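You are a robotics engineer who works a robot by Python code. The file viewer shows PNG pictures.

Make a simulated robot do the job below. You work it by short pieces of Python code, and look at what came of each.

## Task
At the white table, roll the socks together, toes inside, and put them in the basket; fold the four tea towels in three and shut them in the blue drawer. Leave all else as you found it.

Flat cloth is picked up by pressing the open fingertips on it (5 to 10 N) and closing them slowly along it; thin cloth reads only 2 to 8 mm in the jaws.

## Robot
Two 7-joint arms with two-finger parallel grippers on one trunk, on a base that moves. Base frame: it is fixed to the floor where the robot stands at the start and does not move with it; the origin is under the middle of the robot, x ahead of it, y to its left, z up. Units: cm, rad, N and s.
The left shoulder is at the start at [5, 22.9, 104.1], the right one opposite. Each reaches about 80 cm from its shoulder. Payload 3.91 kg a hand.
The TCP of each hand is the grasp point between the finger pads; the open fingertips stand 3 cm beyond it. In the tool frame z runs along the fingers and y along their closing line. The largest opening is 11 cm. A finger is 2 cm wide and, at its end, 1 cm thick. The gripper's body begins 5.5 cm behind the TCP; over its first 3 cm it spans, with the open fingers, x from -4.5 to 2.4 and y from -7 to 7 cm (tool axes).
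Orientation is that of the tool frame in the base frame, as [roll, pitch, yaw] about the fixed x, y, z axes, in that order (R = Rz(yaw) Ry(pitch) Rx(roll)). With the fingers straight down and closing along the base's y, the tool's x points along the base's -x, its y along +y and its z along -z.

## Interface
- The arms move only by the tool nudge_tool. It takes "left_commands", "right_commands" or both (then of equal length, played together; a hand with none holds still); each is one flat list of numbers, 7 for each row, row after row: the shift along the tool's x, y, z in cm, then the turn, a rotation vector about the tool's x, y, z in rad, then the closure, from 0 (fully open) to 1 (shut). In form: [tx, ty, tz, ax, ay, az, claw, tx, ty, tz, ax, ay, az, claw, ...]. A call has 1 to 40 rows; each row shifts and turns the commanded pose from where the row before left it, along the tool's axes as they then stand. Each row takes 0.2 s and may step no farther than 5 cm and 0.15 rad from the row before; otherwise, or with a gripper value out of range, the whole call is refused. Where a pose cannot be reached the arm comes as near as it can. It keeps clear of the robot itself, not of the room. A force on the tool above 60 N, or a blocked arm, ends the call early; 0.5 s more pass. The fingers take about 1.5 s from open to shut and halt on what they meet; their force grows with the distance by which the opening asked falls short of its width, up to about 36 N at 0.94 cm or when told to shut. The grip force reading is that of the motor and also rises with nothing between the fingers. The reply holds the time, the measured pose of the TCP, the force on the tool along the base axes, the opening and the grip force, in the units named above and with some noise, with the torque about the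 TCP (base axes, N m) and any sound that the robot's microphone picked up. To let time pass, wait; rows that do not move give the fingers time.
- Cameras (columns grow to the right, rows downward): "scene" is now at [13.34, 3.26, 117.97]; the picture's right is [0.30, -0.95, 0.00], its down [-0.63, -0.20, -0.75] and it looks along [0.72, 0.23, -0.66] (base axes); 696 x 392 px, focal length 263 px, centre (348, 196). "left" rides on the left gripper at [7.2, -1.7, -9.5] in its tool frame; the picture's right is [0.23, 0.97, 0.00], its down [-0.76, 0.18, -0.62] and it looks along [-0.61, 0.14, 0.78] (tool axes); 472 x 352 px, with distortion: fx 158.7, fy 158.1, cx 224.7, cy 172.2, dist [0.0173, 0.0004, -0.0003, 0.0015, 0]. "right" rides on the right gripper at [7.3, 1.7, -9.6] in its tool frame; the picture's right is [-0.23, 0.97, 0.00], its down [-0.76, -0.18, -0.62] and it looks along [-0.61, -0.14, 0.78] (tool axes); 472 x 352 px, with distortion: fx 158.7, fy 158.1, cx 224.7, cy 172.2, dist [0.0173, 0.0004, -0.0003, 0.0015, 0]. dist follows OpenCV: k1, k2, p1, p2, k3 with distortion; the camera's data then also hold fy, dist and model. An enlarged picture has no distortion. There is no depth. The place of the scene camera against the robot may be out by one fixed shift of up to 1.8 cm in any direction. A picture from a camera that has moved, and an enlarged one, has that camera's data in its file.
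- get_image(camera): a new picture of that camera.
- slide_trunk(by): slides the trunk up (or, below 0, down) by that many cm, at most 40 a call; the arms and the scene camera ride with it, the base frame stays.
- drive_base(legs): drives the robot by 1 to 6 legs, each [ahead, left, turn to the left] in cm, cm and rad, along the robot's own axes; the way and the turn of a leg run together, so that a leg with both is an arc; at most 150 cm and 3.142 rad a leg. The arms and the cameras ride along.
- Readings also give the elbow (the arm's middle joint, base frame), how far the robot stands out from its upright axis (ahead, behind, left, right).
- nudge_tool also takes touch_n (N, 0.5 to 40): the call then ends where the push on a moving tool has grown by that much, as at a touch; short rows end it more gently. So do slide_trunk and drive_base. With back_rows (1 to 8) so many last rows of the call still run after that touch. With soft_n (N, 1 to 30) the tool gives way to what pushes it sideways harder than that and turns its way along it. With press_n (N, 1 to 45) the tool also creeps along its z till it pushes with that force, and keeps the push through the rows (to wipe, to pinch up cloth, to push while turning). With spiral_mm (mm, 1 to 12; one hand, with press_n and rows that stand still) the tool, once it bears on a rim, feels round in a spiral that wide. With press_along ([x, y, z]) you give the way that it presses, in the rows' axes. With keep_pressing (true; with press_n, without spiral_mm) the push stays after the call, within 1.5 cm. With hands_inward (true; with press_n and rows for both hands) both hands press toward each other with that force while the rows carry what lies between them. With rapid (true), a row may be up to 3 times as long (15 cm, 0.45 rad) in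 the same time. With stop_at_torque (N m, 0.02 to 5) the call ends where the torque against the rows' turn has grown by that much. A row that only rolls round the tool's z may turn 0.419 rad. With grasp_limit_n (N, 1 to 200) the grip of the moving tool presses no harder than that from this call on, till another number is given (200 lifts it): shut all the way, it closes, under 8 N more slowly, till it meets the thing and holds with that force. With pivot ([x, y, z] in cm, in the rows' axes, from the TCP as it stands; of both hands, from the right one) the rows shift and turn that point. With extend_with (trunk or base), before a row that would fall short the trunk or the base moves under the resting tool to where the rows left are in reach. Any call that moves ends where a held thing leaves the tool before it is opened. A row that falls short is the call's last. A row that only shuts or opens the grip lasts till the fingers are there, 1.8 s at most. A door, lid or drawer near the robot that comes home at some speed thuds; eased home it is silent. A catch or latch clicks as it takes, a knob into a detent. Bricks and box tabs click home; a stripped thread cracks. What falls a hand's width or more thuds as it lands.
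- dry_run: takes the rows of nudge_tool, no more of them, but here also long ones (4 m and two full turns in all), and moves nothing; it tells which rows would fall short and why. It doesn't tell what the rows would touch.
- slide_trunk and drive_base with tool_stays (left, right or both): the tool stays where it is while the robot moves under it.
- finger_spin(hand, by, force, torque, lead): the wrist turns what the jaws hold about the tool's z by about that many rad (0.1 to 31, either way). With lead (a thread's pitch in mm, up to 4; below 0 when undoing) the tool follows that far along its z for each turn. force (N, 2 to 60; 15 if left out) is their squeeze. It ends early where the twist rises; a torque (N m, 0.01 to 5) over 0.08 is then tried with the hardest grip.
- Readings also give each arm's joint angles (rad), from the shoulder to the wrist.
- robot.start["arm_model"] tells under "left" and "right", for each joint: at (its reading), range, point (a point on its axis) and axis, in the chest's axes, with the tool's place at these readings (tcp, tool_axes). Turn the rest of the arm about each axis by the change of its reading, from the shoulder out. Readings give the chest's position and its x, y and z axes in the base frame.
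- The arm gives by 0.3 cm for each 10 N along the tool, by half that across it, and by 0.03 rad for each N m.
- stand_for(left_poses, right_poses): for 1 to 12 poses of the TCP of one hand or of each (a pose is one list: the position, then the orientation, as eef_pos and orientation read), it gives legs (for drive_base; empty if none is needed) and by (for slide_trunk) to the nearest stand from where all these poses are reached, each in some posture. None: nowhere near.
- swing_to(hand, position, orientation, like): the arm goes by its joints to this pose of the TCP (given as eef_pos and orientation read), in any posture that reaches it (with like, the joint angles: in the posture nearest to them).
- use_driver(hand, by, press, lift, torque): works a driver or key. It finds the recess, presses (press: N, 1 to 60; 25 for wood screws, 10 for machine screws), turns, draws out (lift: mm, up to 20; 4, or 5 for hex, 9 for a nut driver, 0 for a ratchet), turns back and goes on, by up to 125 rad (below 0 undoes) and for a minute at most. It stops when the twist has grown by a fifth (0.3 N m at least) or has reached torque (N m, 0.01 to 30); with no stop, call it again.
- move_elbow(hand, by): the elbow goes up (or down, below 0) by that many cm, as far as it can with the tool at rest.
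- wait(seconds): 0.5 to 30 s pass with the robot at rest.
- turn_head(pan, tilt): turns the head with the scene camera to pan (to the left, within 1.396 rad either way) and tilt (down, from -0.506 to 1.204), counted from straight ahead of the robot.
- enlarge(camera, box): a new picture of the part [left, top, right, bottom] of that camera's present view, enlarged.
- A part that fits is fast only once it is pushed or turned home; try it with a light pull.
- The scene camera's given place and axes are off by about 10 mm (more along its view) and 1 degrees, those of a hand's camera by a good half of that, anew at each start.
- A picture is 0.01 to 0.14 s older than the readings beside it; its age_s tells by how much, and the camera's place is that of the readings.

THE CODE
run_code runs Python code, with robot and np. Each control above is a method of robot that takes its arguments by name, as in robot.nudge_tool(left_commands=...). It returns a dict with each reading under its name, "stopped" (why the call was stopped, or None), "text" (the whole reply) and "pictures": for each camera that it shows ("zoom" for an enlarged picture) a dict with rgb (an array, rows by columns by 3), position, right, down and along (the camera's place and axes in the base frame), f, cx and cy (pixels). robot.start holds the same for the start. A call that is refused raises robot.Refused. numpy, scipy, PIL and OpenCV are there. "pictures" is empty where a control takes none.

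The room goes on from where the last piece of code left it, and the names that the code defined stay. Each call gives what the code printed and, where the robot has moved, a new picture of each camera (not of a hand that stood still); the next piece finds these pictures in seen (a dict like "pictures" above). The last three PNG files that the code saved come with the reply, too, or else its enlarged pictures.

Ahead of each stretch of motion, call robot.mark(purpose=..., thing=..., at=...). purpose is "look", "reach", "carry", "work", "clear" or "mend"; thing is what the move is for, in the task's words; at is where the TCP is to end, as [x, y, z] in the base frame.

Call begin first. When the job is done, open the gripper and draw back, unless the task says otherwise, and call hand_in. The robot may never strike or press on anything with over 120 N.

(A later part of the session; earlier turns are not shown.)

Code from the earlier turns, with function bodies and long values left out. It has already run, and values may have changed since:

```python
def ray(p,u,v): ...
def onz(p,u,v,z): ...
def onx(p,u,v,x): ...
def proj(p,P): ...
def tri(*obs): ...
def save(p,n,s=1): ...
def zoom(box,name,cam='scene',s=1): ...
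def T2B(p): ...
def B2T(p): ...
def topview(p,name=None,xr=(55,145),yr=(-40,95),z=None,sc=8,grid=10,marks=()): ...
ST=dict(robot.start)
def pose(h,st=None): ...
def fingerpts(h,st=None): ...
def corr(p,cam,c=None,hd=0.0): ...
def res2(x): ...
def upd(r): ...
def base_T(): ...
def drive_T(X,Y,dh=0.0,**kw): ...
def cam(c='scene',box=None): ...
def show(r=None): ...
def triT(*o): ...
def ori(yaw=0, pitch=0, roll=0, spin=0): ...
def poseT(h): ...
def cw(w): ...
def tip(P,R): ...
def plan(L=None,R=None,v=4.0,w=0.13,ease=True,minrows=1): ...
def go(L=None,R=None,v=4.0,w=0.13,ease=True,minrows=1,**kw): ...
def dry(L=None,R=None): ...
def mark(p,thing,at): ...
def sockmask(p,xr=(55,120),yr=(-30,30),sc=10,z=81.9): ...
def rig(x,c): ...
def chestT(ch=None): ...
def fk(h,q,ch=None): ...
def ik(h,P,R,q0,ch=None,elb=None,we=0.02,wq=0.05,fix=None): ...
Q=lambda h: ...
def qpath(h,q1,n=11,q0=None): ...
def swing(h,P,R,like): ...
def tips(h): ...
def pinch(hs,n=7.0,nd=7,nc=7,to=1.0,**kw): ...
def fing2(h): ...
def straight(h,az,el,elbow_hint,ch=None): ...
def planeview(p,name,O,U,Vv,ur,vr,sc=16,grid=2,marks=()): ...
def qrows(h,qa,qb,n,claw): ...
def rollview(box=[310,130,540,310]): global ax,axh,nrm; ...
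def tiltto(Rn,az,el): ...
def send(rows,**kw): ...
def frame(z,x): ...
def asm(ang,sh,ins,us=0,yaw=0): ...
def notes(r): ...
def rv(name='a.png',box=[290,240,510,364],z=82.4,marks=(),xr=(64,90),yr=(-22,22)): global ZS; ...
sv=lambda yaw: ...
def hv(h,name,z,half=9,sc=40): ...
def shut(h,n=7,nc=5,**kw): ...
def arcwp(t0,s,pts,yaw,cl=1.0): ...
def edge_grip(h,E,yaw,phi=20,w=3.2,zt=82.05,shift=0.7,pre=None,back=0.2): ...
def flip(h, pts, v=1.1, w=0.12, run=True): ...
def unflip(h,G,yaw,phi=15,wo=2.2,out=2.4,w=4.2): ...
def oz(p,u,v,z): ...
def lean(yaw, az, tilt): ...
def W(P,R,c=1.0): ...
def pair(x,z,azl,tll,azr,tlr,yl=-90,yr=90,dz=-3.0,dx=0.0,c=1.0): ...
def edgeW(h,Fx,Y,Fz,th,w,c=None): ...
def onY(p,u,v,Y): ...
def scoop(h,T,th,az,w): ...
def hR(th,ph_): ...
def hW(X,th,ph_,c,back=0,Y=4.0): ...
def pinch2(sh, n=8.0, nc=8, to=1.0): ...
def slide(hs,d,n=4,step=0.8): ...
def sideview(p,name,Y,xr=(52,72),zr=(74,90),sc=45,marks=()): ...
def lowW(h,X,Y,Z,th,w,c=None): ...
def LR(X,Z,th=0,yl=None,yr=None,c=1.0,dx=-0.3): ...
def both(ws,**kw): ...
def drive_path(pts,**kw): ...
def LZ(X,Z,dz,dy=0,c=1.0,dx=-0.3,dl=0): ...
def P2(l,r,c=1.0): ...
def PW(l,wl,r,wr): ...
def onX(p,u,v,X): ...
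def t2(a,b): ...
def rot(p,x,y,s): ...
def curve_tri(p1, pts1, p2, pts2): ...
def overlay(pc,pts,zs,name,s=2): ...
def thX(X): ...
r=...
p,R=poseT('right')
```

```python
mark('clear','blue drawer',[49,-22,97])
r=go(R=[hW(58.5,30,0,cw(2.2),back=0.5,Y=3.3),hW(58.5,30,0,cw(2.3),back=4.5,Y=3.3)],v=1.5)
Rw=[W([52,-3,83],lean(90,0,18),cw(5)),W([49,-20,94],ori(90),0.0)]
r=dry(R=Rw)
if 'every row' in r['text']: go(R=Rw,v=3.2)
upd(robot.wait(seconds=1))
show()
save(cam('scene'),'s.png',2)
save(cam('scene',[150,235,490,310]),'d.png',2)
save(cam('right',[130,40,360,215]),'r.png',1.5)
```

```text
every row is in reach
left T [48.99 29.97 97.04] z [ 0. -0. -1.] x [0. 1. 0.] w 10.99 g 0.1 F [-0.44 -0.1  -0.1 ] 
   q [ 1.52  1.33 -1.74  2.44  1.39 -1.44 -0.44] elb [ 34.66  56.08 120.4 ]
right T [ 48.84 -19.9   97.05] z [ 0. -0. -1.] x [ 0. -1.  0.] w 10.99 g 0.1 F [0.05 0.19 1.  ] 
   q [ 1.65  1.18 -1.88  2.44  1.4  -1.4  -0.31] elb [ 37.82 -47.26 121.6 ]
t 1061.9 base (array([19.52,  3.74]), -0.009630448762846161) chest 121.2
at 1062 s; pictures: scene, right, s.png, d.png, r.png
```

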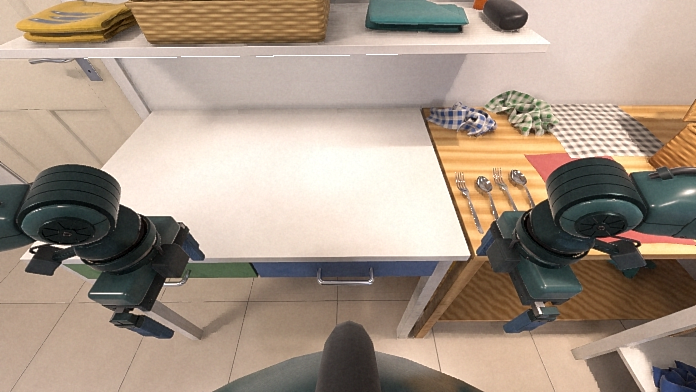

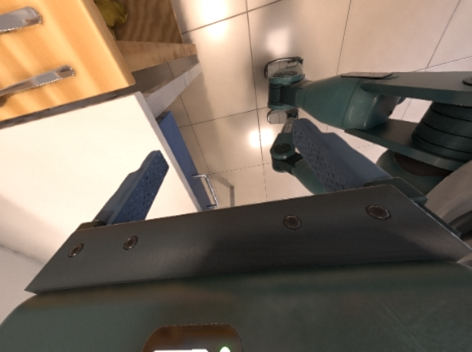

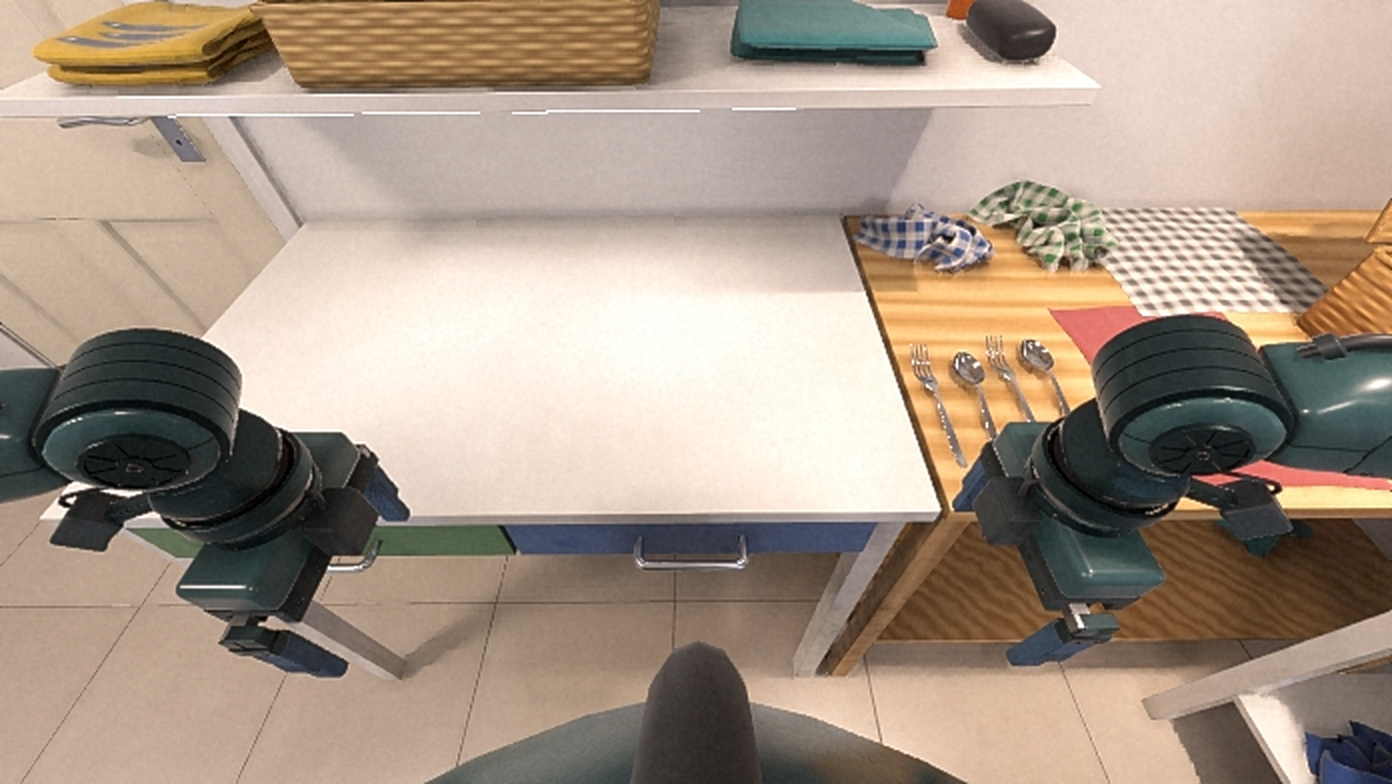

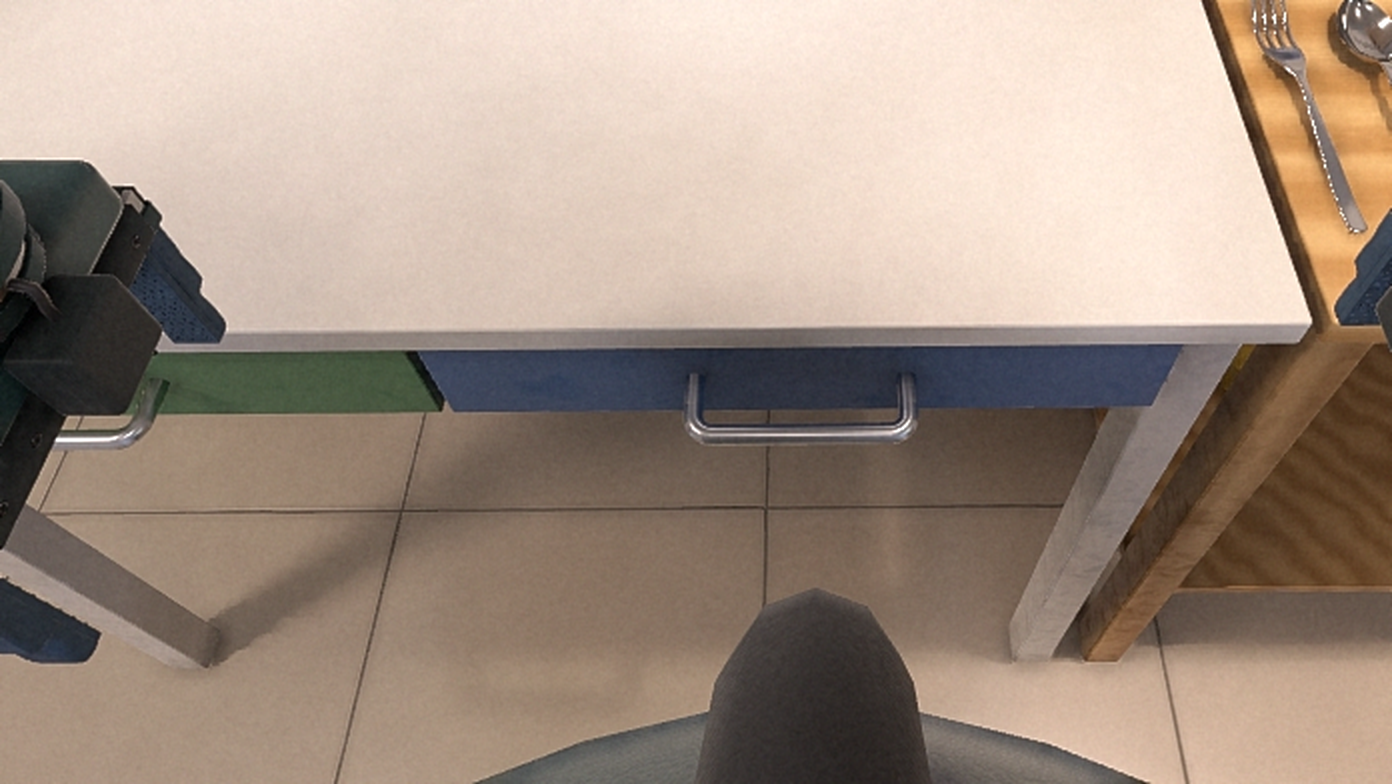

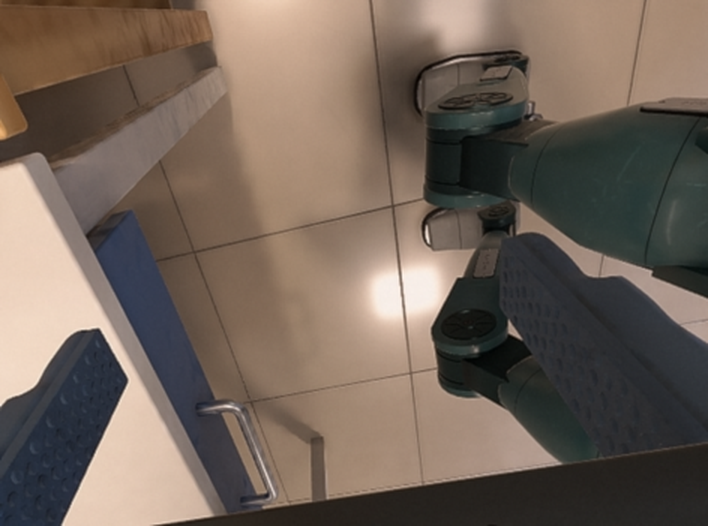

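Request:
hand_in()

```text
Handed in.
```

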